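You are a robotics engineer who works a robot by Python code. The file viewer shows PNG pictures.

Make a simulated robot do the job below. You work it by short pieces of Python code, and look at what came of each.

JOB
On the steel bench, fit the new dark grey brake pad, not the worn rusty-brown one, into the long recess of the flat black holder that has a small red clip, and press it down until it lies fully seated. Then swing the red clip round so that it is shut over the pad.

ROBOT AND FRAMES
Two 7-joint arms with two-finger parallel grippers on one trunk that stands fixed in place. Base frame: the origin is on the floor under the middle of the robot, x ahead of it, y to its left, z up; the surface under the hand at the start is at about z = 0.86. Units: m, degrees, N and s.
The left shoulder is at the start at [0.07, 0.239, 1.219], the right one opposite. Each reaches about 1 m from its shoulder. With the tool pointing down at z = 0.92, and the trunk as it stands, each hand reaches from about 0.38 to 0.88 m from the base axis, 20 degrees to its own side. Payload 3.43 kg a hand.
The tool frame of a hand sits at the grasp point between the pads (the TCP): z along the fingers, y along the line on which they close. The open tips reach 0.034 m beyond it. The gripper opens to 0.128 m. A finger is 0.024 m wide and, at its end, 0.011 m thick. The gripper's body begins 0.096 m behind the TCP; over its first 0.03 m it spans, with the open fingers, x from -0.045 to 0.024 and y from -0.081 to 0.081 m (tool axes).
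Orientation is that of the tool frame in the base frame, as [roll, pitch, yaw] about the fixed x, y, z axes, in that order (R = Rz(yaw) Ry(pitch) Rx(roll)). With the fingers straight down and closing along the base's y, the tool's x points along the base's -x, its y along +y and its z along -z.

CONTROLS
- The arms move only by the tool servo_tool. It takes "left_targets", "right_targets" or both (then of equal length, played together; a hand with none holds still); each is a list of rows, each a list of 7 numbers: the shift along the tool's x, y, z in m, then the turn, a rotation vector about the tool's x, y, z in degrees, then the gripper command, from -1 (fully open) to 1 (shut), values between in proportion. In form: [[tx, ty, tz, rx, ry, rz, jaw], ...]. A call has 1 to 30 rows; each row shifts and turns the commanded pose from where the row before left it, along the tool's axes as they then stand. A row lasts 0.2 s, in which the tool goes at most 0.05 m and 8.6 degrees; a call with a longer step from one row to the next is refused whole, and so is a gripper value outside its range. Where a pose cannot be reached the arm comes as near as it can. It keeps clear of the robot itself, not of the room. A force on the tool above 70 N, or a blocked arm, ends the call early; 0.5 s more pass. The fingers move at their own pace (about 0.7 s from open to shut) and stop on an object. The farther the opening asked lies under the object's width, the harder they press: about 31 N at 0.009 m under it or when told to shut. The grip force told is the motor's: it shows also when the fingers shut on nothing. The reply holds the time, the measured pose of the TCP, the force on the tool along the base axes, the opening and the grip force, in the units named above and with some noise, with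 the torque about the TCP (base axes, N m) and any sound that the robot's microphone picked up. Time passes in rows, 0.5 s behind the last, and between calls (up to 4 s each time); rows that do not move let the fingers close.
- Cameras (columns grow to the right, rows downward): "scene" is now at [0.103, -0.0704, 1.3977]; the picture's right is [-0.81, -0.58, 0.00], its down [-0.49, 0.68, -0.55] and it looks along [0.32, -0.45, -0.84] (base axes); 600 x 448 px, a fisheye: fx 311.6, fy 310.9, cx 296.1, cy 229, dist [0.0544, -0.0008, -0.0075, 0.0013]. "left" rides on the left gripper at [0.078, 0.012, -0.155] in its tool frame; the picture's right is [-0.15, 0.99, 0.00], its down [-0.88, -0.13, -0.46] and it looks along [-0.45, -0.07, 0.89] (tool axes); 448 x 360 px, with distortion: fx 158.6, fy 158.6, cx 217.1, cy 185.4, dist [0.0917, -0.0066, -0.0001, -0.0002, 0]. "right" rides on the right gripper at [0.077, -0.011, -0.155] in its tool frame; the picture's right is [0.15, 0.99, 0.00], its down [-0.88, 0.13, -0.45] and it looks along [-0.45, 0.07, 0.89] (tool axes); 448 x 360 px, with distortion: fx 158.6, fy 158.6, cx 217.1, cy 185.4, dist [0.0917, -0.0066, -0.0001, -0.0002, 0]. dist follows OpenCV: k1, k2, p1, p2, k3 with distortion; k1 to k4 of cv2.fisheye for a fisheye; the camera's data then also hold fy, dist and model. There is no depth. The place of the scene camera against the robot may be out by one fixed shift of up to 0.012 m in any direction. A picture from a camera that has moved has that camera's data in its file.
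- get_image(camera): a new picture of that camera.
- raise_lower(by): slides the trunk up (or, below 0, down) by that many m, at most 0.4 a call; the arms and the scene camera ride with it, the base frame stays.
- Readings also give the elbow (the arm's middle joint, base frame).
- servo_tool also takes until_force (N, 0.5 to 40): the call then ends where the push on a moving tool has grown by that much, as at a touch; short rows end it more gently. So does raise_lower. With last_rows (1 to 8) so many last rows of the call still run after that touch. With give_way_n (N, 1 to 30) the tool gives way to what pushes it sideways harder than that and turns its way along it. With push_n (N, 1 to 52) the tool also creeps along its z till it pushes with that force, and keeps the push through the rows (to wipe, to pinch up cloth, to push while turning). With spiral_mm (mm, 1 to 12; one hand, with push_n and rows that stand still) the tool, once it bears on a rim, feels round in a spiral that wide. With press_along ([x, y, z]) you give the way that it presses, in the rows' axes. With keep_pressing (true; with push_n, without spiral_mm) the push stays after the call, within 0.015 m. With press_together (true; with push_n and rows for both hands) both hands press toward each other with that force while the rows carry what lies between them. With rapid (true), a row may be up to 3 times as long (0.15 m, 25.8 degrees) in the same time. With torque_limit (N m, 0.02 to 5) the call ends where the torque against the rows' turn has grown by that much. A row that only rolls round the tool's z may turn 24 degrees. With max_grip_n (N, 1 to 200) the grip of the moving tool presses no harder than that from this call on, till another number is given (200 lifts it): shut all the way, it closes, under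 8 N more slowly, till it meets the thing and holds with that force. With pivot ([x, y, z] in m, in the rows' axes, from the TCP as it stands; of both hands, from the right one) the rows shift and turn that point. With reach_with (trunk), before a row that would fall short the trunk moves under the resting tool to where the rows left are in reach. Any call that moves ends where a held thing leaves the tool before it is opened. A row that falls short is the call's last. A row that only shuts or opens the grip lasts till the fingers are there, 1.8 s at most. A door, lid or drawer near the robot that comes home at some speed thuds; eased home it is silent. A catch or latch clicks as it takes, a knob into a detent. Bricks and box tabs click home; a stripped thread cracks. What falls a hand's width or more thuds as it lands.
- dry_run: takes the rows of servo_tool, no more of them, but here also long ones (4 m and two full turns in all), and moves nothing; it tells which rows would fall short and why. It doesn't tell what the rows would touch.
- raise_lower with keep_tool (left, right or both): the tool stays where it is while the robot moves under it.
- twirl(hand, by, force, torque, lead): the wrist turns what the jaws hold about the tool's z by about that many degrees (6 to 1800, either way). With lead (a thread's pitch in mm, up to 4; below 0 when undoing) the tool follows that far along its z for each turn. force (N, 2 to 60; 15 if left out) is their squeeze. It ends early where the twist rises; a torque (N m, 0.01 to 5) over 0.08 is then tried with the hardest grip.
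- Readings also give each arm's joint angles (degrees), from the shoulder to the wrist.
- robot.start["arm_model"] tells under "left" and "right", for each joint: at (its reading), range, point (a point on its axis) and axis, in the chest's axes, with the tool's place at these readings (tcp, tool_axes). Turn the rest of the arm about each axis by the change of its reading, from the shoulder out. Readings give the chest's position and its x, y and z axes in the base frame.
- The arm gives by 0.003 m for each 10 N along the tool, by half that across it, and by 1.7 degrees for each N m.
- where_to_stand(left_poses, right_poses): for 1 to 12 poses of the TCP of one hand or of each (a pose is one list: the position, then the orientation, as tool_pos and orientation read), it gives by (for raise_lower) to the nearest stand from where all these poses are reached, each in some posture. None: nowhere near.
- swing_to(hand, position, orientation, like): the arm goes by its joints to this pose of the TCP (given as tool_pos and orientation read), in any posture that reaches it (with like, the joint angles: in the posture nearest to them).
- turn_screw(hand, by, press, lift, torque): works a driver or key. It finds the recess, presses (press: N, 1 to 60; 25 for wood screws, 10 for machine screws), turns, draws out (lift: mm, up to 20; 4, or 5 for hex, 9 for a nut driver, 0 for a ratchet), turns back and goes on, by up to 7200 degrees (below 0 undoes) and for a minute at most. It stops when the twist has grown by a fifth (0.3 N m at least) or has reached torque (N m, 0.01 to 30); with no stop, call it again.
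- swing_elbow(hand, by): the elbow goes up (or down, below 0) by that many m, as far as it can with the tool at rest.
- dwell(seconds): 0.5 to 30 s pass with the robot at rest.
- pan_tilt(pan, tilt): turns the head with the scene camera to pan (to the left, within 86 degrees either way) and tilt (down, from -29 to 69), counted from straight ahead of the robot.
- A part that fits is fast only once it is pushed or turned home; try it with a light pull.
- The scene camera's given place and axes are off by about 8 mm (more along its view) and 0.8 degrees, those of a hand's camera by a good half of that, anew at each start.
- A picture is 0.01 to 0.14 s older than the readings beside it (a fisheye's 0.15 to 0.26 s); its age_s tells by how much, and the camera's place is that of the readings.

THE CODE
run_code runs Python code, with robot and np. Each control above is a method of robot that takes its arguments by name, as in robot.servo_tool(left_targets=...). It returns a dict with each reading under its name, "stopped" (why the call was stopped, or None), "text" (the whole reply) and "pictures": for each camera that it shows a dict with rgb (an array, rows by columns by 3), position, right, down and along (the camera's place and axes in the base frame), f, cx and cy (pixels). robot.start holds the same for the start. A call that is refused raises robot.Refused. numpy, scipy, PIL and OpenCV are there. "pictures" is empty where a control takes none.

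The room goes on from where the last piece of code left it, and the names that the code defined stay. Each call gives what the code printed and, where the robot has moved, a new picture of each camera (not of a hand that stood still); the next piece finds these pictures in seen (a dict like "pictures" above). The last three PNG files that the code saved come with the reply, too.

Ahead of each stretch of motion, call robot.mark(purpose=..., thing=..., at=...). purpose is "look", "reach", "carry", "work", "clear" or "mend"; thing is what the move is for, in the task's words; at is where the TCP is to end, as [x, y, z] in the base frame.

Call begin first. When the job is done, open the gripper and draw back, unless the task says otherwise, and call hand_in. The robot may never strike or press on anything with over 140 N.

Request:
begin()

```text
The code runs in /workdir/runs/start0.
time_s: 0.0
left_tool_pos: [0.7068, -0.0314, 1.174]
left_orientation: [179.9, -0.1, -180.0]
left_contact_force: [-0.2, 0.1, 0.4]
left_wrist_torque: [0.02, -0.01, 0.04]
left_width: 0.1279
left_grasp_force: 0.0
left_joint angles: [105.9, 1.5, -87.3, 53.7, -78.9, 101.6, -126.3]
left_elbow: [0.4832, 0.2186, 1.3369]
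right_tool_pos: [0.4022, -0.524, 1.1274]
right_orientation: [180.0, -0.1, 180.0]
right_contact_force: [0.0, -0.8, 0.0]
right_wrist_torque: [0.02, -0.03, -0.01]
right_width: 0.128
right_grasp_force: 0.1
right_joint angles: [7.2, 116.4, -5.2, 117.9, 114.5, -80.2, 22.9]
right_elbow: [0.0781, -0.6273, 1.4063]
trunk travel left (down, up): [-0.699, 0.241]
chest position: [0.0053, -0.0017, 1.2185]
chest axes: [[1.0, 0.0, -0.0036], [0.0, 1.0, 0.0022], [0.0036, -0.0022, 1.0]]
head pan, tilt: [-54.5, 56.6]
at 0 s; pictures: scene, right, left
```

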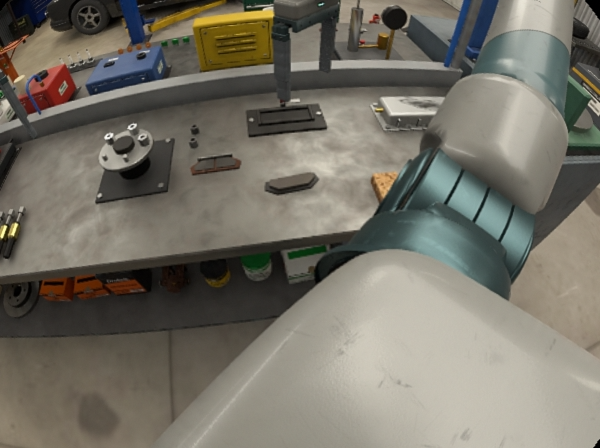

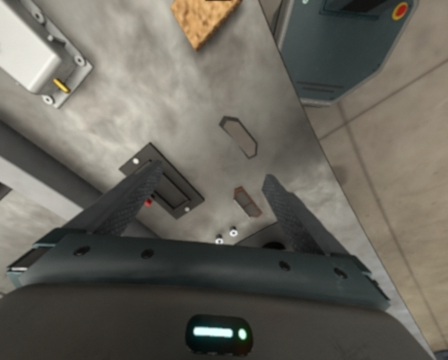

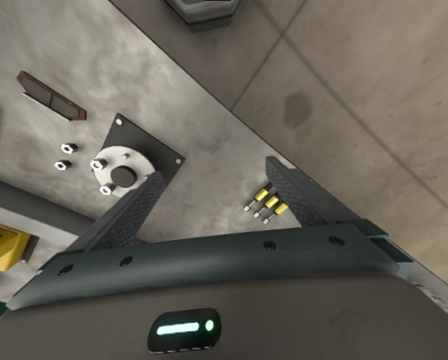

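```python
import numpy as np, cv2
from PIL import Image
print(robot.start.keys())
for k,p in robot.start['pictures'].items():
    print(k,{a:(b if a!='rgb' else b.shape) for a,b in p.items()})
print(robot.start['arm_model'])
def crop(p,box,s,name):
    im=Image.fromarray(p['rgb']).crop(box)
    im=im.resize((im.width*s,im.height*s),Image.BICUBIC); im.save(name)
P=robot.start['pictures']
crop(P['scene'],(170,80,350,210),6,'a.png')
crop(P['right'],(100,100,290,250),6,'b.png')
```

```text
dict_keys(['stopped', 'text', 'time_s', 'left_tool_pos', 'left_orientation', 'left_contact_force', 'left_wrist_torque', 'left_width', 'left_grasp_force', 'left_joint angles', 'left_elbow', 'right_tool_pos', 'right_orientation', 'right_contact_force', 'right_wrist_torque', 'right_width', 'right_grasp_force', 'right_joint angles', 'right_elbow', 'trunk travel left (down, up)', 'chest position', 'chest axes', 'head pan, tilt', 'pictures', 'arm_model'])
scene {'position': array([ 0.103 , -0.0704,  1.3977]), 'right': array([-0.8143, -0.5805,  0.0017]), 'down': array([-0.4865,  0.681 , -0.5473]), 'along': array([ 0.3166, -0.4465, -0.8369]), 'f': 311.6, 'cx': 296.1, 'cy': 229.0, 'fy': 310.9, 'dist': array([ 0.0544, -0.0008, -0.0075,  0.0013]), 'model': 'fisheye', 'age_s': 0.207, 'rgb': (448, 600, 3)}
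right {'position': array([ 0.3262, -0.5353,  1.2832]), 'right': array([-0.1466,  0.9892,  0.0025]), 'down': array([0.8812, 0.1294, 0.4548]), 'along': array([ 0.4496,  0.0688, -0.8906]), 'f': 158.6, 'cx': 217.1, 'cy': 185.4, 'fy': 158.6, 'dist': array([ 0.0917, -0.0066, -0.0001, -0.0002,  0.    ]), 'model': 'radial', 'age_s': 0.024, 'rgb': (360, 448, 3)}
left {'position': array([ 0.6283, -0.017 ,  1.3292]), 'right': array([0.1448, 0.9894, 0.0012]), 'down': array([ 0.8814, -0.1295,  0.4544]), 'along': array([ 0.4498, -0.0647, -0.8908]), 'f': 158.6, 'cx': 217.1, 'cy': 185.4, 'fy': 158.6, 'dist': array([ 0.0917, -0.0066, -0.0001, -0.0002,  0.    ]), 'model': 'radial', 'age_s': 0.034, 'rgb': (360, 448, 3)}
{'left': {'at': [105.85, 1.51, -87.32, 53.74, -78.93, 101.62, -126.26], 'range': [[-66.0, 170.0], [-23.0, 147.0], [-147.0, 147.0], [2.0, 144.0], [-164.0, 164.0], [-115.0, 115.0], [-172.0, 172.0]], 'point': [[0.0657, 0.1659, 0.0002], [0.0657, 0.2421, 0.0001], [0.1891, 0.2455, 0.0356], [0.4776, 0.221, 0.1203], [0.5649, 0.156, 0.1488], [0.6973, -0.0246, 0.1963], [0.6976, -0.0248, 0.1413]], 'axis': [[0.0, -1.0, 0.0022], [-0.2766, 0.0021, 0.961], [-0.9607, -0.027, -0.2764], [0.2775, -0.0488, -0.9595], [-0.5782, 0.7891, -0.2073], [0.8063, 0.5915, 0.0029], [-0.006, 0.0032, 1.0]], 'slides': [False, False, False, False, False, False, False], 'tcp': [0.6987, -0.0253, -0.0397], 'tool_axes': [[-1.0, 0.0, -0.006], [0.0, 1.0, -0.0032], [0.006, -0.0032, -1.0]]}, 'right': {'at': [7.17, 116.39, -5.2, 117.87, 114.5, -80.22, 22.88], 'range': [[-66.0, 170.0], [-23.0, 147.0], [-147.0, 147.0], [2.0, 144.0], [-164.0, 164.0], [-115.0, 115.0], [-172.0, 172.0]], 'point': [[0.0657, -0.1607, 0.0009], [0.0657, -0.2368, 0.0011], [0.0583, -0.3518, 0.058], [0.0738, -0.6215, 0.1923], [0.1853, -0.6067, 0.188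], [0.3933, -0.5191, 0.1502], [0.3937, -0.5192, 0.0952]], 'axis': [[0.0, -1.0, 0.0022], [-0.9917, -0.0003, -0.1283], [-0.057, -0.8948, 0.4427], [-0.0246, 0.4446, 0.8954], [0.909, 0.3828, -0.1651], [0.3889, -0.9213, 0.005], [0.0064, -0.0027, -1.0]], 'slides': [False, False, False, False, False, False, False], 'tcp': [0.3948, -0.5197, -0.0858], 'tool_axes': [[-1.0, -0.0001, -0.0064], [-0.0001, 1.0, -0.0027], [0.0064, -0.0027, -1.0]]}}
at 0 s; pictures: a.png, b.png
```

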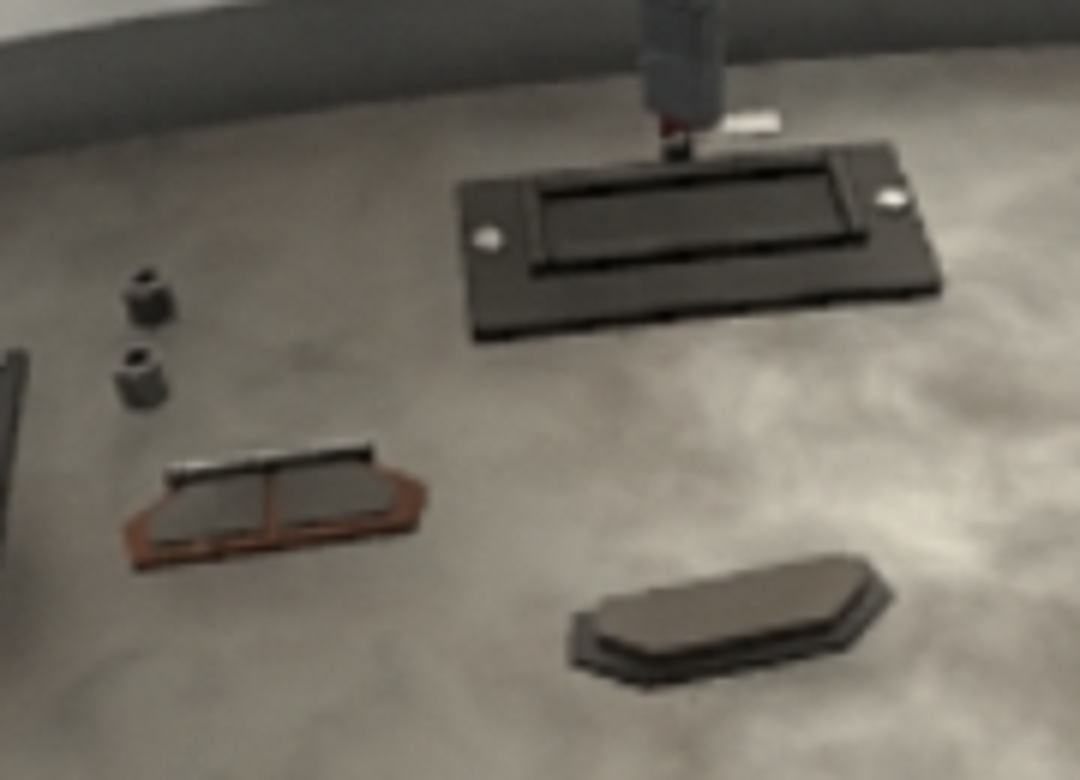

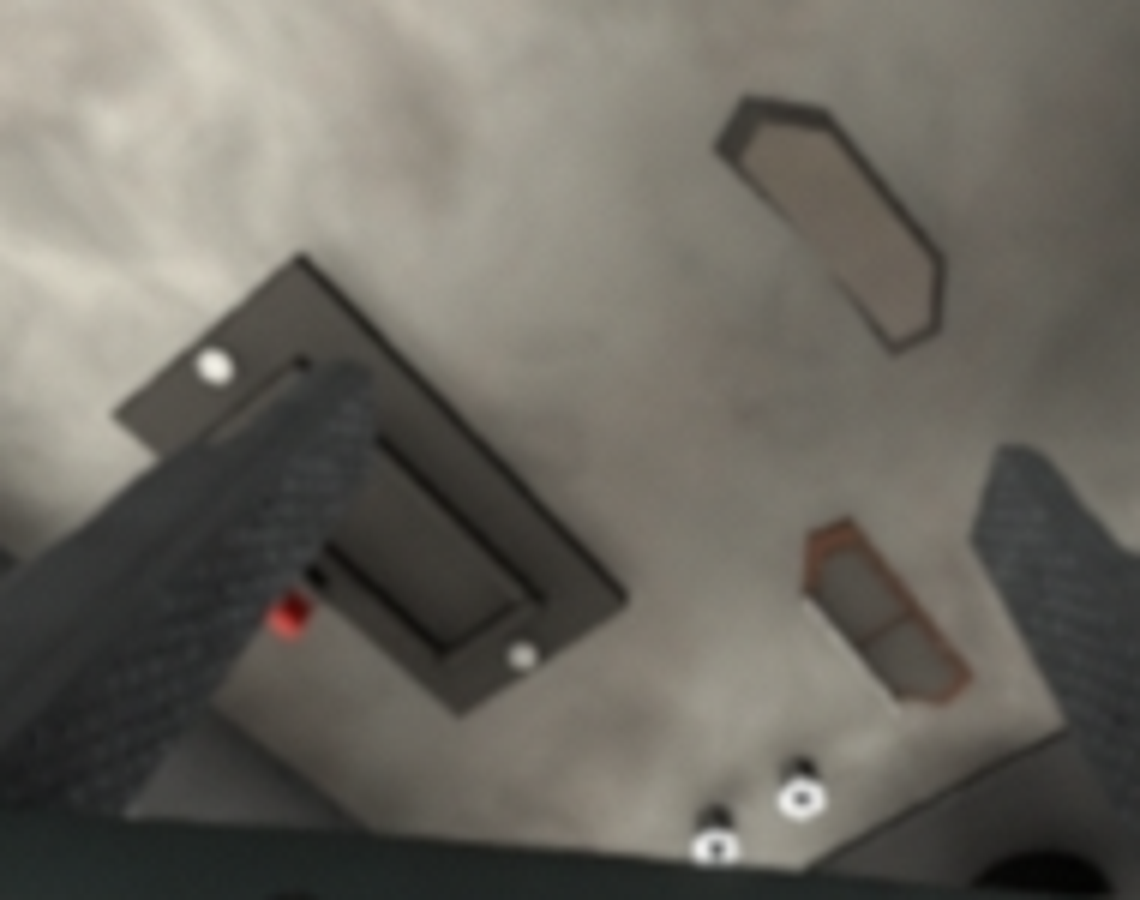

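```python
from scipy.spatial.transform import Rotation as Rot
def Kof(p): return np.array([[p['f'],0,p['cx']],[0,p.get('fy',p['f']),p['cy']],[0,0,1.]])
def Rof(p): return np.stack([p['right'],p['down'],p['along']],1)
def ray(p,uv):
    uv=np.array(uv,float).reshape(-1,1,2)
    if p['model']=='fisheye': n=cv2.fisheye.undistortPoints(uv,Kof(p),np.array(p['dist'],float))
    else: n=cv2.undistortPointsIter(uv,Kof(p),np.array(p['dist'],float),None,None,(3,100,1e-9))
    n=n.reshape(-1,2); d=np.c_[n,np.ones(len(n))]@Rof(p).T
    return d/np.linalg.norm(d,axis=1,keepdims=True)
def onz(p,uv,z):
    d=ray(p,uv); o=np.array(p['position']); return o+d*((z-o[2])/d[:,2:3])
def proj(p,X):
    X=np.array(X,float).reshape(-1,3); c=(X-np.array(p['position']))@Rof(p)
    x=c[:,0]/c[:,2]; y=c[:,1]/c[:,2]; k=p['dist']
    if p['model']=='fisheye':
        r=np.hypot(x,y)+1e-12; t=np.arctan(r); td=t*(1+k[0]*t**2+k[1]*t**4+k[2]*t**6+k[3]*t**8); xd=x*td/r; yd=y*td/r
    else:
        r2=x*x+y*y; s=1+k[0]*r2+k[1]*r2**2+k[4]*r2**3
        xd=x*s+2*k[2]*x*y+k[3]*(r2+2*x*x); yd=y*s+k[2]*(r2+2*y*y)+2*k[3]*x*y
    return np.c_[p['f']*xd+p['cx'],p.get('fy',p['f'])*yd+p['cy']]
def tri(obs):
    A=np.zeros((3,3));b=np.zeros(3);L=[]
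    for p,uv in obs:
        d=ray(p,uv)[0];M=np.eye(3)-np.outer(d,d);A+=M;b+=M@np.array(p['position']);L.append((M,np.array(p['position'])))
    X=np.linalg.solve(A,b); return X,[np.linalg.norm(M@(X-o)) for M,o in L]
def grab(cam,n=6):
    ims=[]
    for i in range(n):
        r=robot.get_image(camera=cam); p=r['pictures'][cam]; ims.append(p['rgb'].astype(float))
    p=dict(p); p['rgb']=np.clip(np.mean(ims,0)+.5,0,255).astype(np.uint8); return p
def ortho(p,c,half,z,name=None,ang=0,res=0.0003,gamma=1.0,grid=0.02):
    # picture right = direction ang ; picture up = ang+90
    nx=int(2*half[0]/res);ny=int(2*half[1]/res)
    a=np.radians(ang);u=np.array([np.cos(a),np.sin(a)]);v=np.array([-u[1],u[0]])
    I,J=np.meshgrid((np.arange(nx)-nx/2)*res,-(np.arange(ny)-ny/2)*res)
    XY=np.array(c[:2])+I[...,None]*u+J[...,None]*v
    uv=proj(p,np.c_[XY.reshape(-1,2),np.full(nx*ny,z)]).reshape(ny,nx,2).astype(np.float32)
    im=cv2.remap(p['rgb'],uv[...,0],uv[...,1],cv2.INTER_CUBIC)
    im=(255*(im/255.)**gamma).astype(np.uint8)
    if name:
        o=im.copy()
        if grid:
            for g in np.arange(-20,21)*grid:
                x=int(round(nx/2+g/res));y=int(round(ny/2-g/res))
                if 0<=x<nx:
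                    o[::6,x]=(0,255,255);cv2.putText(o,'%d'%round(g*1000),(x+2,12),0,.4,(255,255,0))
                if 0<=y<ny:
                    o[y,::6]=(0,255,255);cv2.putText(o,'%d'%round(g*1000),(2,y-2),0,.4,(255,255,0))
        Image.fromarray(o).save(name)
    return im
S0=grab('scene');R0=grab('right');L0=grab('left')
def cs(x,y): return (170+(x+.5)/6-.5,80+(y+.5)/6-.5)
def cr(x,y): return (100+(x+.5)/6-.5,100+(y+.5)/6-.5)
for nm,a,b in [('boltR',(892,198),(214,366)),('boltL',(487,238),(522,657)),('cornerFR',(940,287),(301,258)),('cornerFL',(475,333),(625,600)),('nut1',(146,275),(716,848)),('nut2',(139,357),(801,798)),('padtop R',(868,562),(738,160))]:
    print(nm,tri([(S0,cs(*a)),(R0,cr(*b))]))
ortho(S0,(0.42,-0.52),(0.18,0.16),0.865,'a.png',ang=-90)
ortho(R0,(0.42,-0.52),(0.18,0.16),0.865,'b.png',ang=-90)
```

```text
boltR (array([ 0.50157813, -0.74091312,  0.8442913 ]), [np.float64(0.0022354502681435967), np.float64(0.002235450268143618)])
boltL (array([ 0.63422777, -0.58822287,  0.85873869]), [np.float64(0.0046433984000846815), np.float64(0.004643398400084613)])
cornerFR (array([ 0.44756305, -0.70161125,  0.83722087]), [np.float64(0.0011486682497164362), np.float64(0.0011486682497165047)])
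cornerFL (array([ 0.59738627, -0.53760288,  0.85029391]), [np.float64(0.0035625472373022114), np.float64(0.0035625472373021845)])
nut1 (array([ 0.73919407, -0.46691213,  0.87483925]), [np.float64(0.004586408590587454), np.float64(0.0045864085905872685)])
nut2 (array([ 0.69749353, -0.42507677,  0.87290882]), [np.float64(0.004249339498976144), np.float64(0.004249339498975827)])
padtop R (array([ 0.37072642, -0.51477969,  0.85336642]), [np.float64(0.004560436761369111), np.float64(0.004560436761369105)])
at 0 s; pictures: a.png, b.png
```

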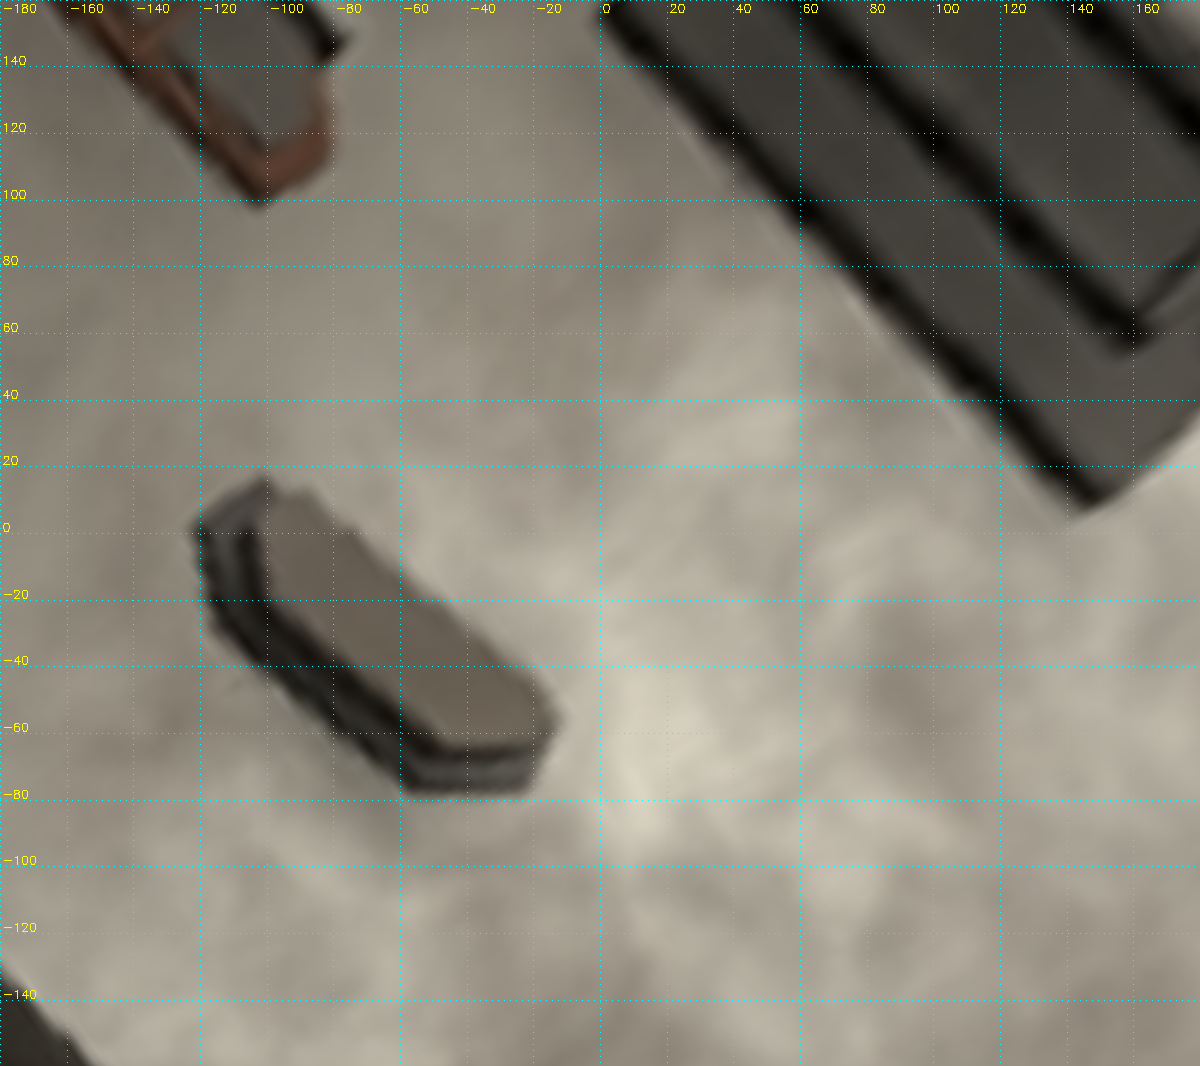

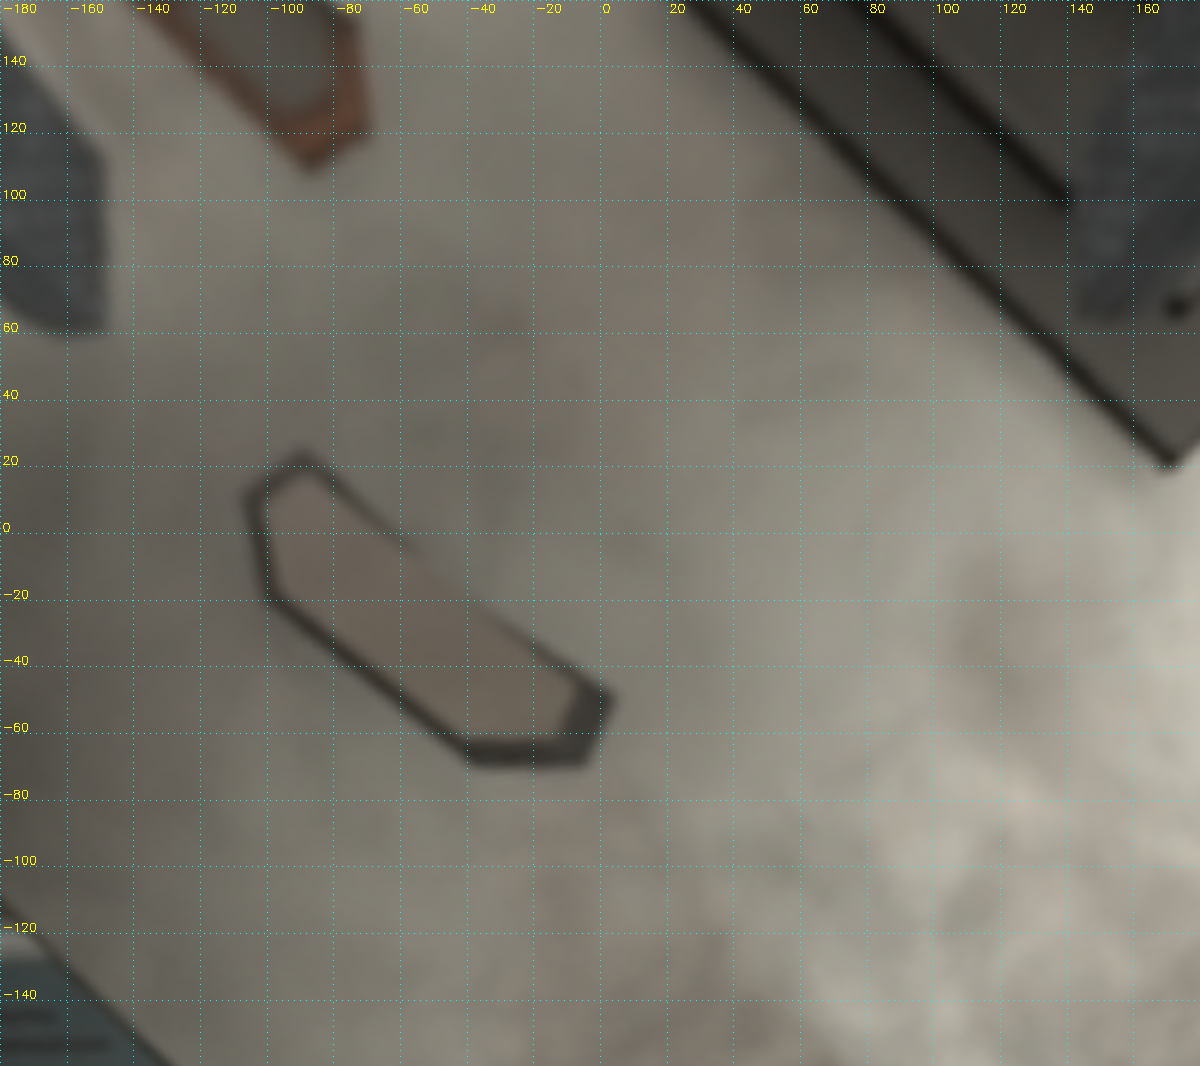

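```python
ortho(S0,(0.565,-0.66),(0.16,0.14),0.865,'a.png',ang=-131,gamma=.7)
ortho(R0,(0.565,-0.66),(0.16,0.14),0.865,'b.png',ang=-131,gamma=.7)
crop(S0,(240,85,335,145),12,'c.png')
```

```text
at 0 s; pictures: a.png, b.png, c.png
```

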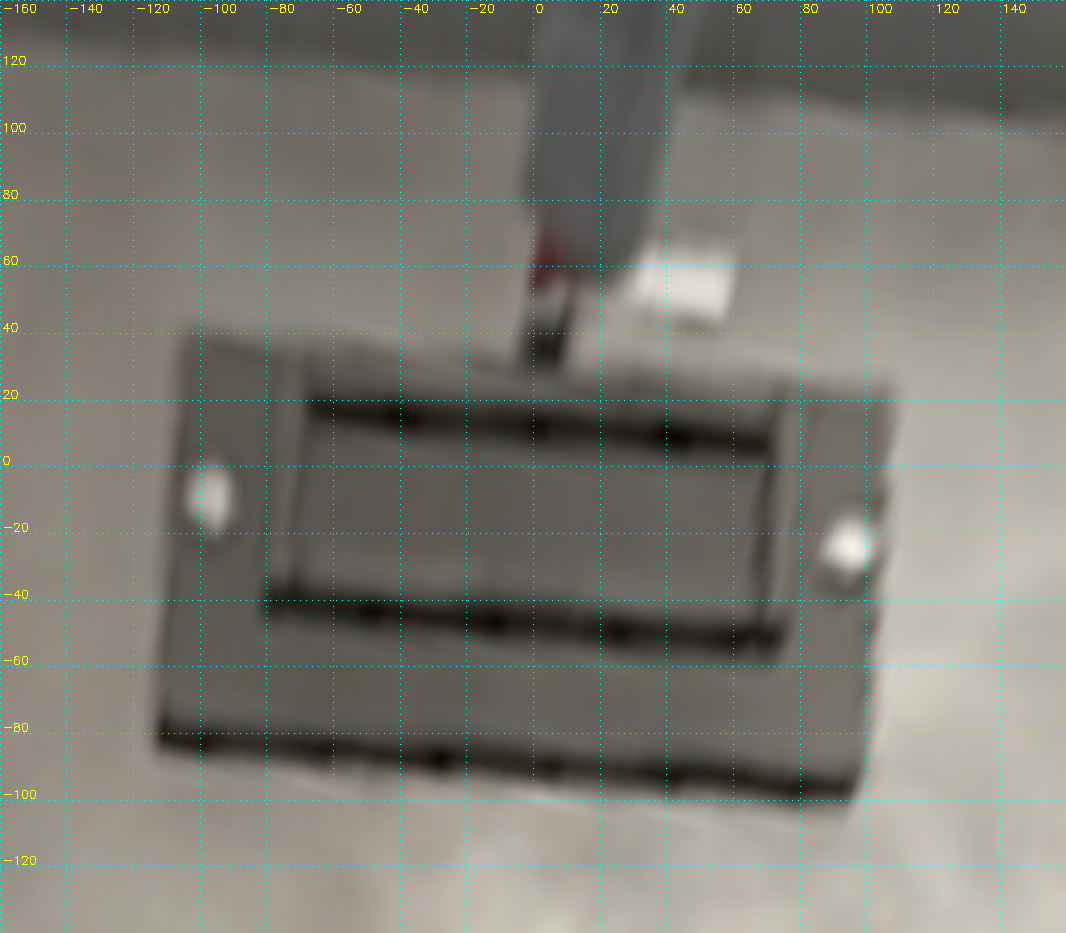

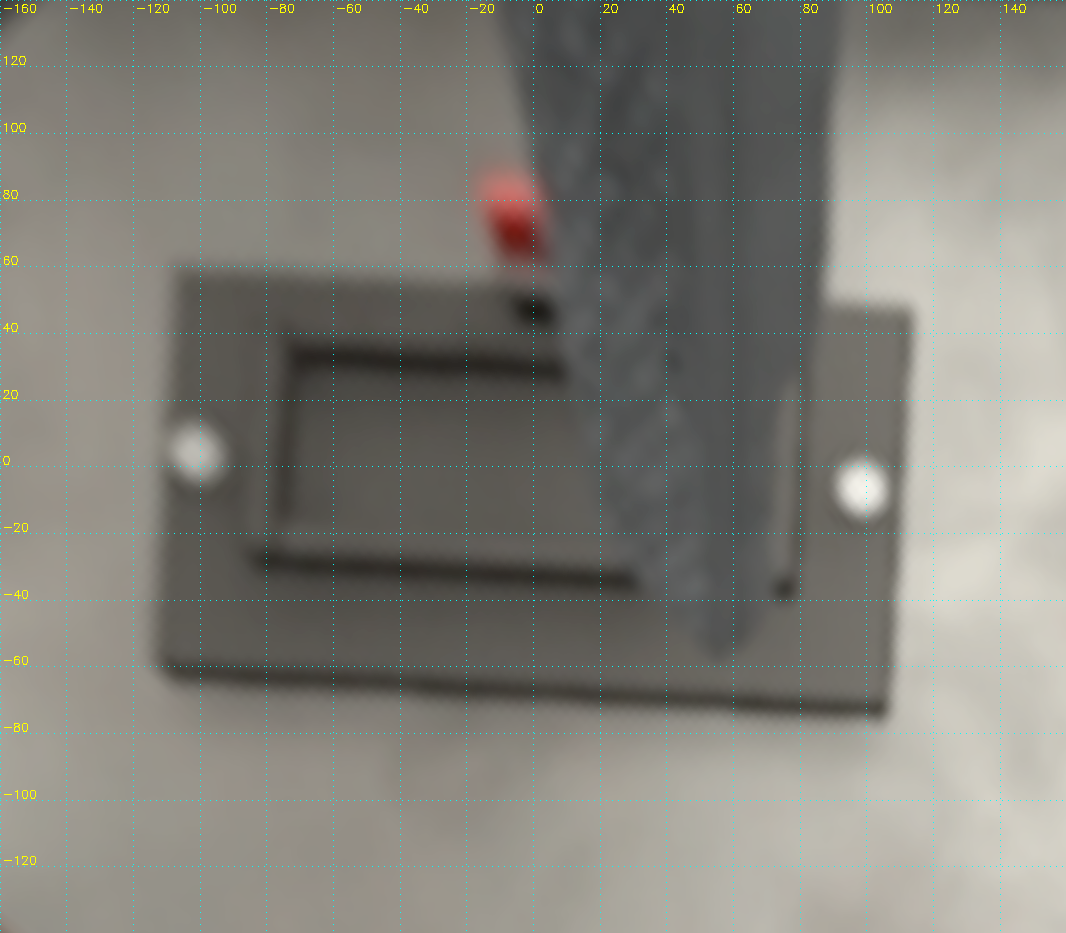

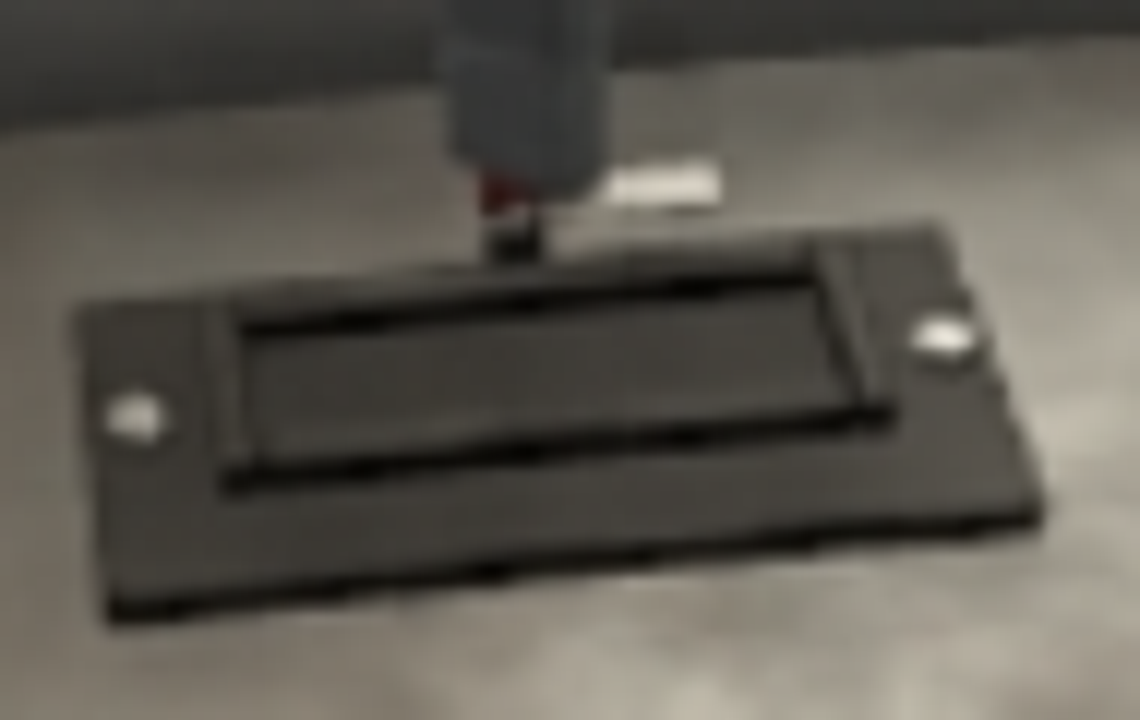

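```python
def Rdown(yaw): return Rot.from_euler('xyz',[180,0,yaw],degrees=True)
def jaw(w): return float(np.clip(1-2*w/0.128,-1,1))
last=robot.get_image(camera='right')
print(last['text'])
def pose(r=None):
    r=r or robot.get_image(camera='right')
    return np.array(r['right_tool_pos'],float),Rot.from_euler('xyz',r['right_orientation'],degrees=True)
def torows(p0,R0_,pts):
    rows=[];p=np.array(p0);R=R0_
    for q,Q,j in pts:
        rows.append([*map(float,R.inv().apply(np.array(q)-p)),*map(float,(R.inv()*Q).as_rotvec(degrees=True)),float(j)]);p=np.array(q);R=Q
    return rows
def seg(p0,Ra,p1,Rb,j0,j1,n,ease=True):
    rv=(Ra.inv()*Rb).as_rotvec();out=[]
    for i in range(1,n+1):
        t=i/n;s=(.5-.5*np.cos(np.pi*t)) if ease else t
        out.append((np.array(p0)+(np.array(p1)-np.array(p0))*s,Ra*Rot.from_rotvec(rv*s),j0+(j1-j0)*s))
    return out
p0,Ra=pose(robot.start)
pts=[((0.395,-0.465,1.0),Rdown(-128),-.25),((0.395,-0.465,.89),Rdown(-128),-.25),((0.395,-0.465,.96),Rdown(-128),-.25),((0.567,-0.662,.96),Rdown(-134),-.25),((0.567,-0.662,.89),Rdown(-134),-.25),((0.61,-0.70,.92),Rdown(-134),-.25),((0.61,-0.70,.92),Rdown(136),-.25)]
print(robot.dry_run(right_targets=torows(p0,Ra,pts))['text'])
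```

```text
taken
every row is in reach
at 0 s; pictures: scene
```

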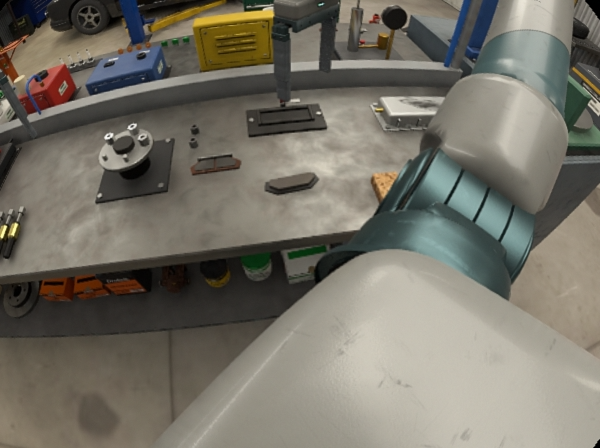

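```python
print(last.keys())
cur=dict(p=p0,R=Ra,j=-1.0)
def go(pts,**kw):
    global last
    r=robot.servo_tool(right_targets=torows(cur['p'],cur['R'],pts),**kw); last=r
    cur['p'],cur['R']=pose(r); cur['j']=pts[-1][2]
    print('\n'.join(l for l in r['text'].split('\n') if not l.startswith('left_')))
    return r
T=[0.395,-0.465,0.99]
robot.mark(purpose='reach',thing='new dark grey brake pad',at=T)
r1=go(seg(cur['p'],cur['R'],T,Rdown(-128),-1,jaw(0.085),11))
S1=grab('scene');R1=grab('right')
crop(R1,(0,0,448,360),3,'a.png');crop(S1,(240,85,335,145),12,'c.png')
```

```text
dict_keys(['stopped', 'text', 'taken', 'pictures'])
time_s: 3.6
right_tool_pos: [0.3968, -0.4636, 0.9924]
right_orientation: [179.8, 0.4, -128.1]
right_contact_force: [0.0, 0.5, 1.0]
right_wrist_torque: [0.0, 0.0, 0.02]
right_width: 0.0854
right_grasp_force: 0.0
right_joint angles: [-12.1, 106.3, 2.2, 130.2, 95.9, -71.6, -10.7]
right_elbow: [0.1286, -0.6509, 1.3305]
right joints allow a turn about the tool's z of: [200.0, -160.0]
trunk travel left (down, up): [-0.699, 0.241]
chest position: [0.0055, -0.0016, 1.2185]
chest axes: [[1.0, 0.0, -0.0037], [0.0, 1.0, 0.0021], [0.0037, -0.0021, 1.0]]
head pan, tilt: [-54.5, 56.6]
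at 4 s; pictures: scene, right, a.png, c.png
```

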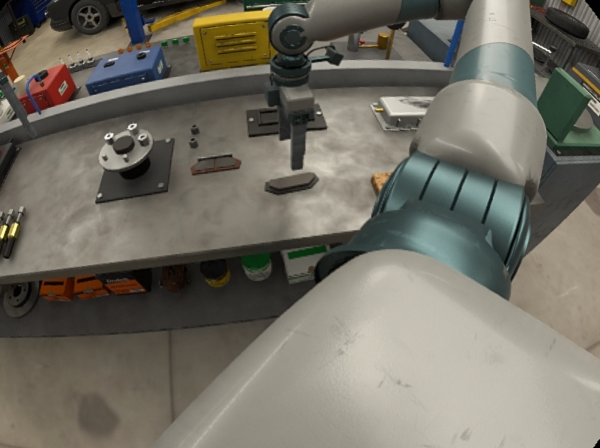

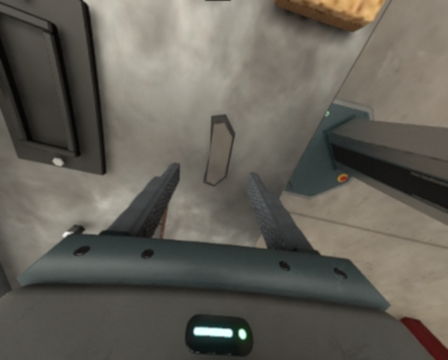

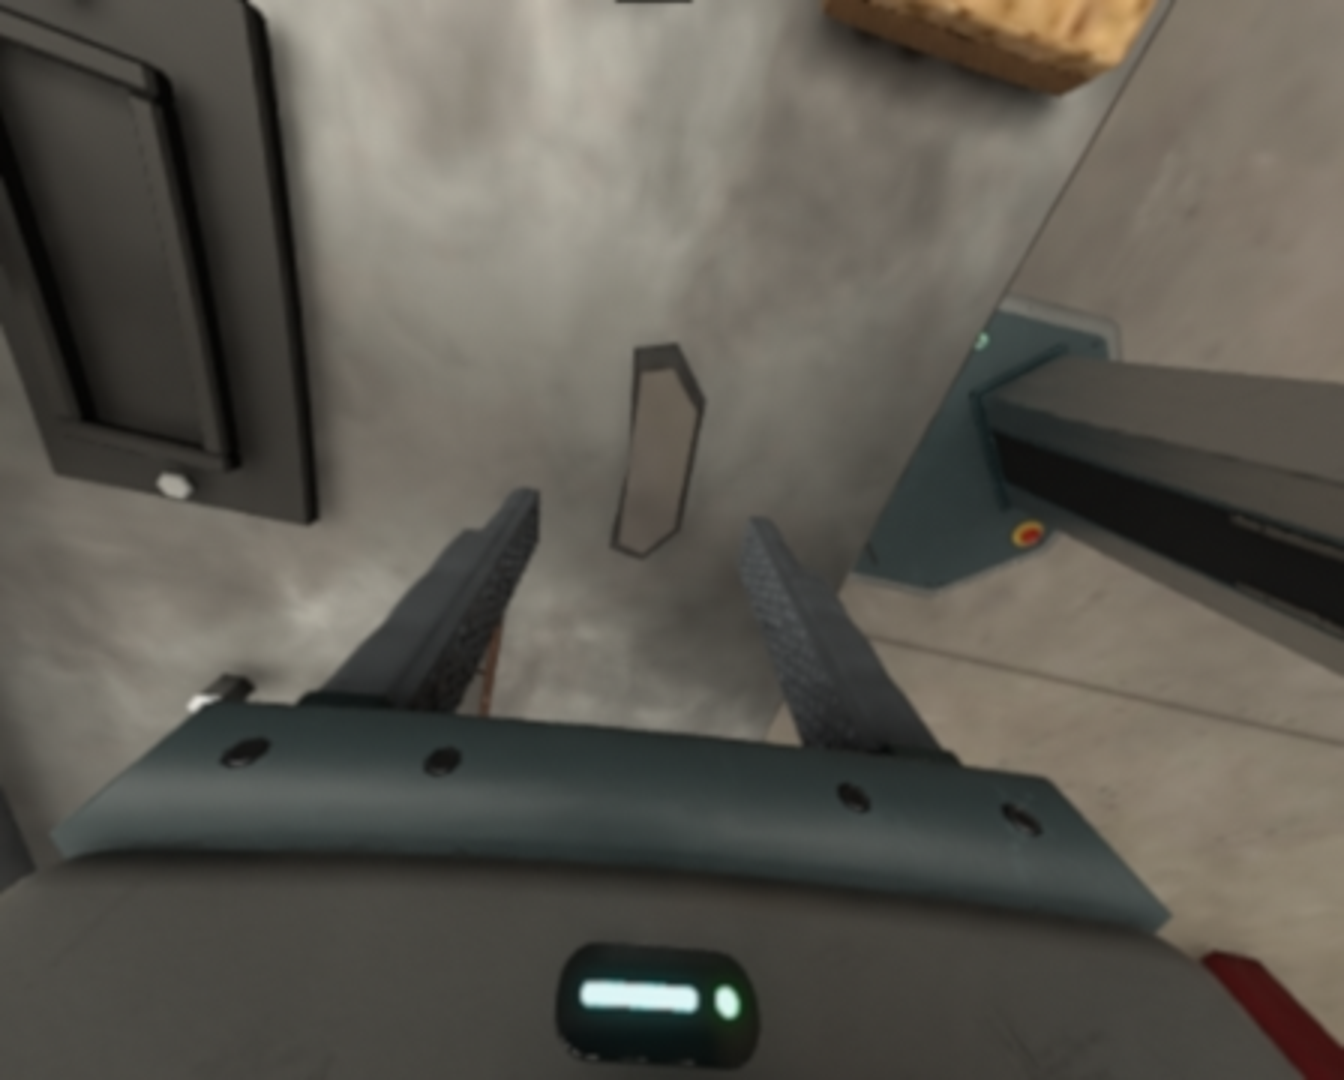

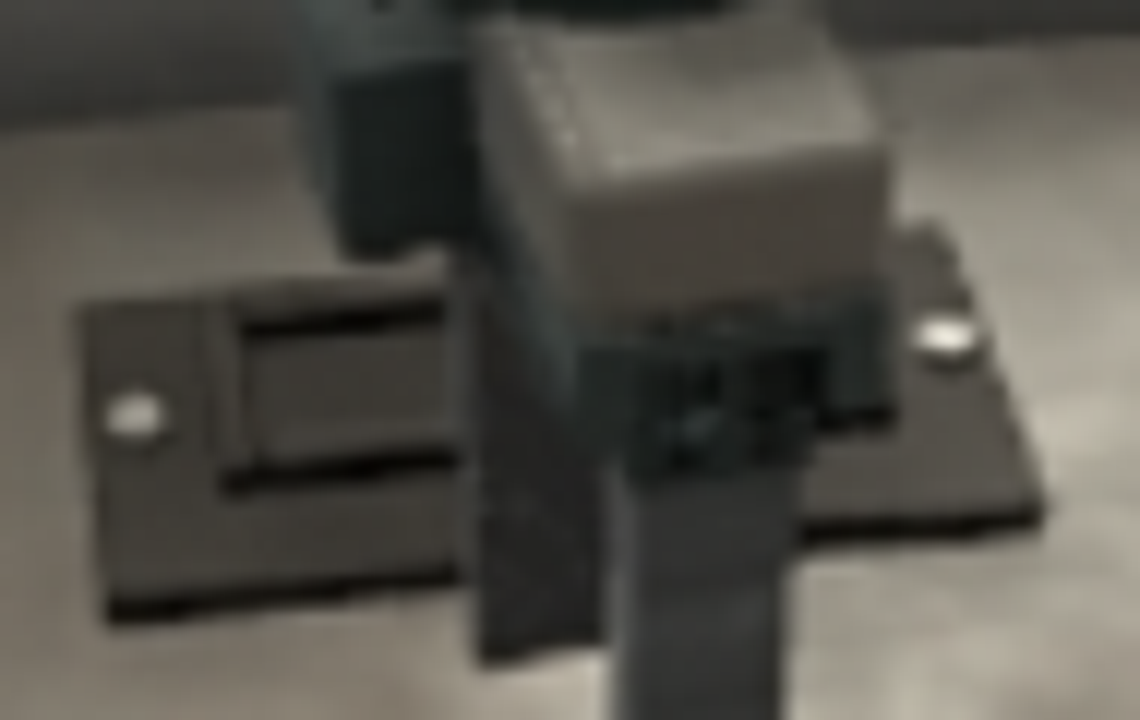

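```python
print({k:v for k,v in R1.items() if k!='rgb'})
for r,p in((robot.start,R0),(r1,r1['pictures'].get('right',R1)),(r1,R1)):
    q,Q=pose(r);print(Q.inv().apply(p['position']-q))
def hp(im):
    g=im.astype(np.float32).mean(2);return cv2.GaussianBlur(g,(0,0),2)-cv2.GaussianBlur(g,(0,0),12)
for c,h in(((0.395,-0.465),(.08,.04)),((0.30,-0.60),(.05,.05)),((0.44,-0.58),(.1,.04)),((0.6,-0.58),(.04,.05))):
  out=[]
  for z in np.arange(.83,.885,.005):
    a=hp(ortho(R0,c,h,z,ang=-128,res=.001));b=hp(ortho(R1,c,h,z,ang=-128,res=.001))
    out.append((round(z,3),round(float(np.corrcoef(a.ravel(),b.ravel())[0,1]),2)))
  print(c,[(float(a),b) for a,b in out])
ortho(R0,(0.395,-0.465),(.09,.04),0.86,'a.png',ang=-128,res=.00015,grid=.01)
ortho(R1,(0.395,-0.465),(.09,.04),0.86,'b.png',ang=-128,res=.00015,grid=.01)
ortho(R1,(0.565,-0.66),(0.16,0.14),0.865,'c.png',ang=-131,gamma=.7)
```

```text
{'position': array([ 0.3579, -0.532 ,  1.1448]), 'right': array([-0.8692,  0.4944,  0.003 ]), 'down': array([0.4397, 0.7702, 0.4621]), 'along': array([ 0.2261,  0.403 , -0.8869]), 'f': 158.6, 'cx': 217.1, 'cy': 185.4, 'fy': 158.6, 'dist': array([ 0.0917, -0.0066, -0.0001, -0.0002,  0.    ]), 'model': 'radial', 'age_s': 0.024}
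[ 0.07627181 -0.0113     -0.15566712]
[ 0.07676321 -0.01105955 -0.15297917]
[ 0.07676321 -0.01105955 -0.15297917]
(0.395, -0.465) [(0.83, 0.54), (0.835, 0.55), (0.84, 0.55), (0.845, 0.56), (0.85, 0.57), (0.855, 0.58), (0.86, 0.58), (0.865, 0.58), (0.87, 0.57), (0.875, 0.56), (0.88, 0.54), (0.885, 0.52)]
(0.3, -0.6) [(0.83, 0.34), (0.835, 0.33), (0.84, 0.33), (0.845, 0.31), (0.85, 0.3), (0.855, 0.28), (0.86, 0.26), (0.865, 0.24), (0.87, 0.22), (0.875, 0.2), (0.88, 0.18), (0.885, 0.15)]
(0.44, -0.58) [(0.83, 0.71), (0.835, 0.7), (0.84, 0.67), (0.845, 0.41), (0.85, 0.22), (0.855, 0.11), (0.86, 0.03), (0.865, -0.03), (0.87, -0.06), (0.875, -0.08), (0.88, -0.12), (0.885, -0.16)]
(0.6, -0.58) [(0.83, 0.48), (0.835, 0.49), (0.84, 0.51), (0.845, 0.5), (0.85, 0.44), (0.855, 0.4), (0.86, 0.42), (0.865, 0.42), (0.87, 0.42), (0.875, 0.4), (0.88, 0.41), (0.885, 0.43)]
at 4 s; pictures: a.png, b.png, c.png
```

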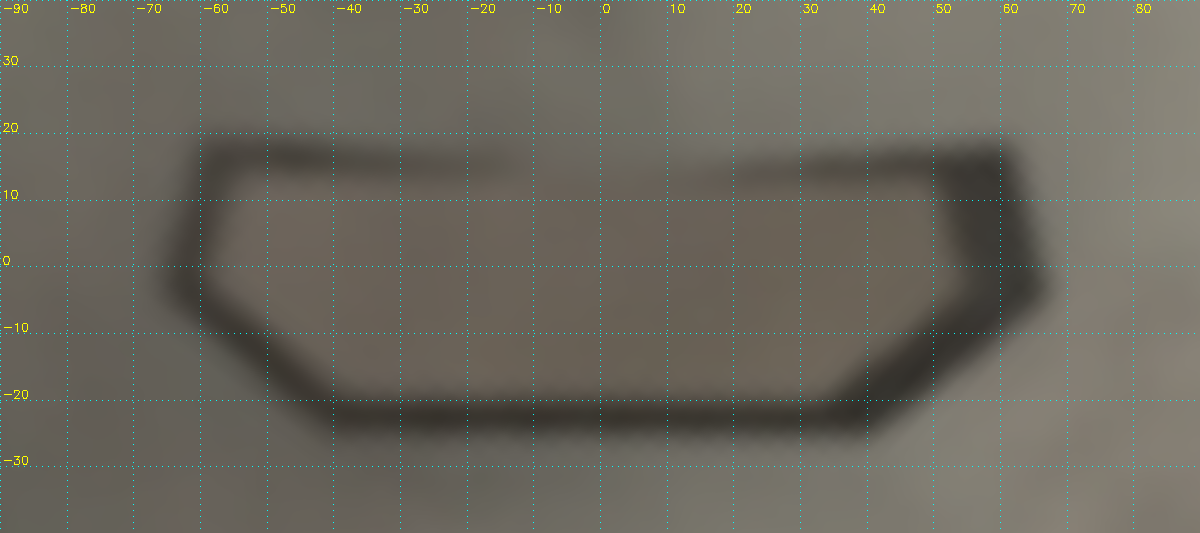

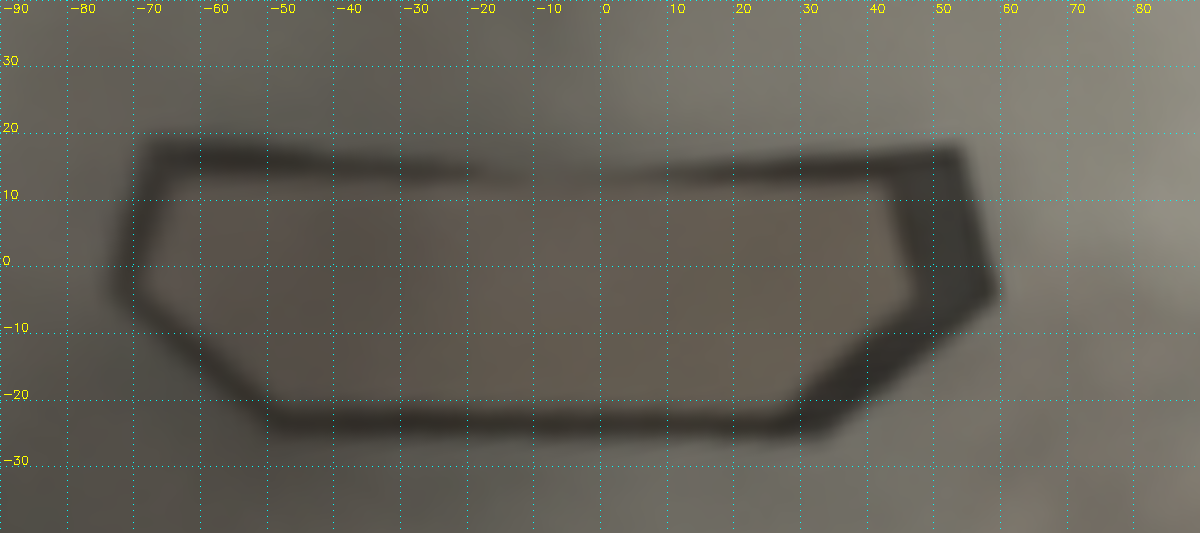

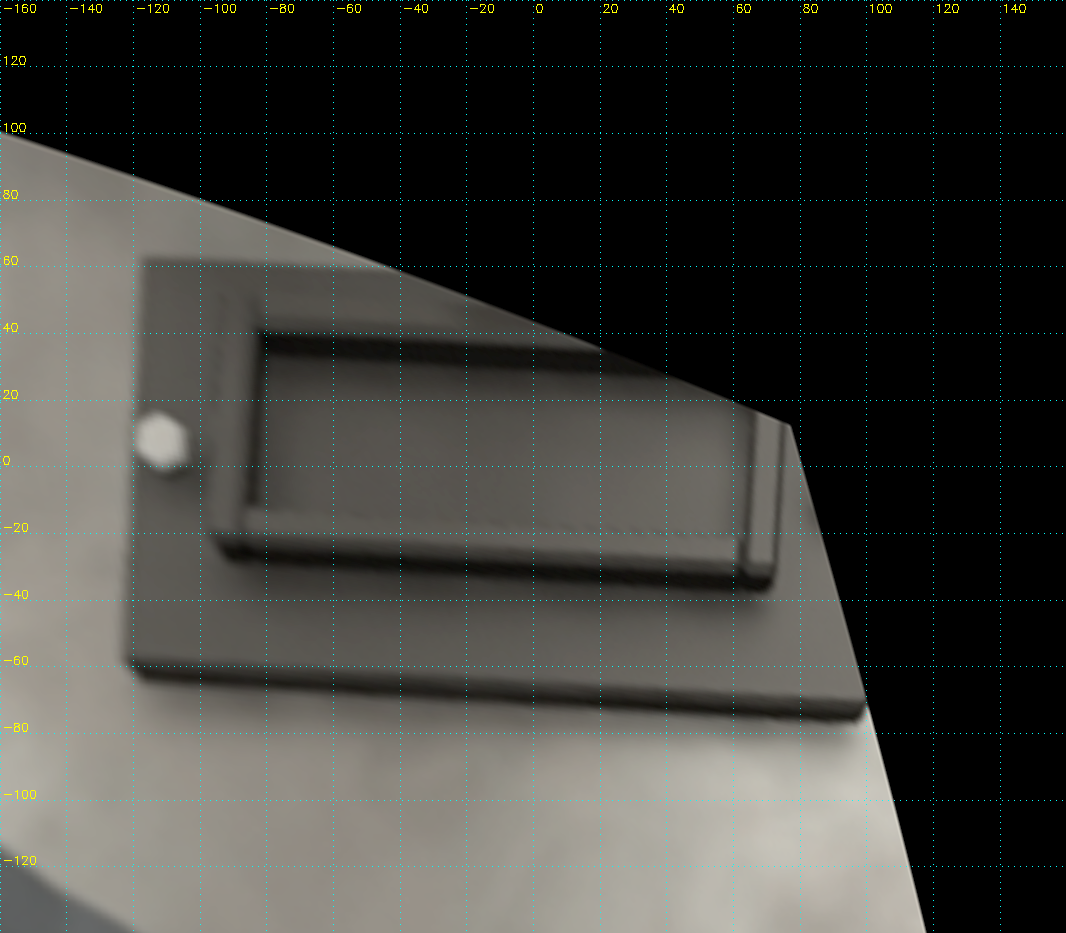

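```python
q0,Q0=pose(robot.start); q1,Q1=pose(r1)
print(Q0.inv().as_matrix()@Rof(R0));print(Q1.inv().as_matrix()@Rof(R1))
Rm=(Q0.inv().as_matrix()@Rof(R0)+Q1.inv().as_matrix()@Rof(R1))/2
camT=dict(R1);camT.update(position=np.array([.077,-.011,-.155]),right=Rm[:,0],down=Rm[:,1],along=Rm[:,2])
def over(p,box,s,uvs,name,gamma=1,lines=()):
    im=np.array(Image.fromarray(p['rgb']).crop(box).resize(((box[2]-box[0])*s,(box[3]-box[1])*s),Image.BICUBIC))
    im=(255*(im/255.)**gamma).astype(np.uint8)
    f=lambda u:(int(round((u[0]-box[0]+.5)*s-.5)),int(round((u[1]-box[1]+.5)*s-.5)))
    for u in uvs: cv2.circle(im,f(u),2,(0,255,0),-1)
    for L in lines:
        for a,b in zip(L[:-1],L[1:]): cv2.line(im,f(a),f(b),(255,255,0),1)
    Image.fromarray(im).save(name)
def tips(w): return [[x,s*(w/2+t),.034] for s in(-1,1) for x in(-.012,0,.012) for t in (0,.011)]
over(R0,(130,145,310,245),7,proj(camT,tips(.128)),'a.png',.7)
over(R1,(130,145,310,245),7,proj(camT,tips(.0854)),'b.png',.7)
over(S1,(260,100,340,200),10,proj(S1,q1+Q1.apply(tips(.0854))),'c.png',.7)
```

```text
[[ 0.14660414 -0.88040488 -0.4511537 ]
 [ 0.9892      0.1294      0.0688    ]
 [-0.00224413 -0.45633729  0.88981394]]
[[ 1.47242375e-01 -8.80612687e-01 -4.50443817e-01]
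 [ 9.89074492e-01  1.30816524e-01  6.76321069e-02]
 [-5.75524738e-04 -4.55509465e-01  8.90307860e-01]]
at 4 s; pictures: a.png, b.png, c.png
```

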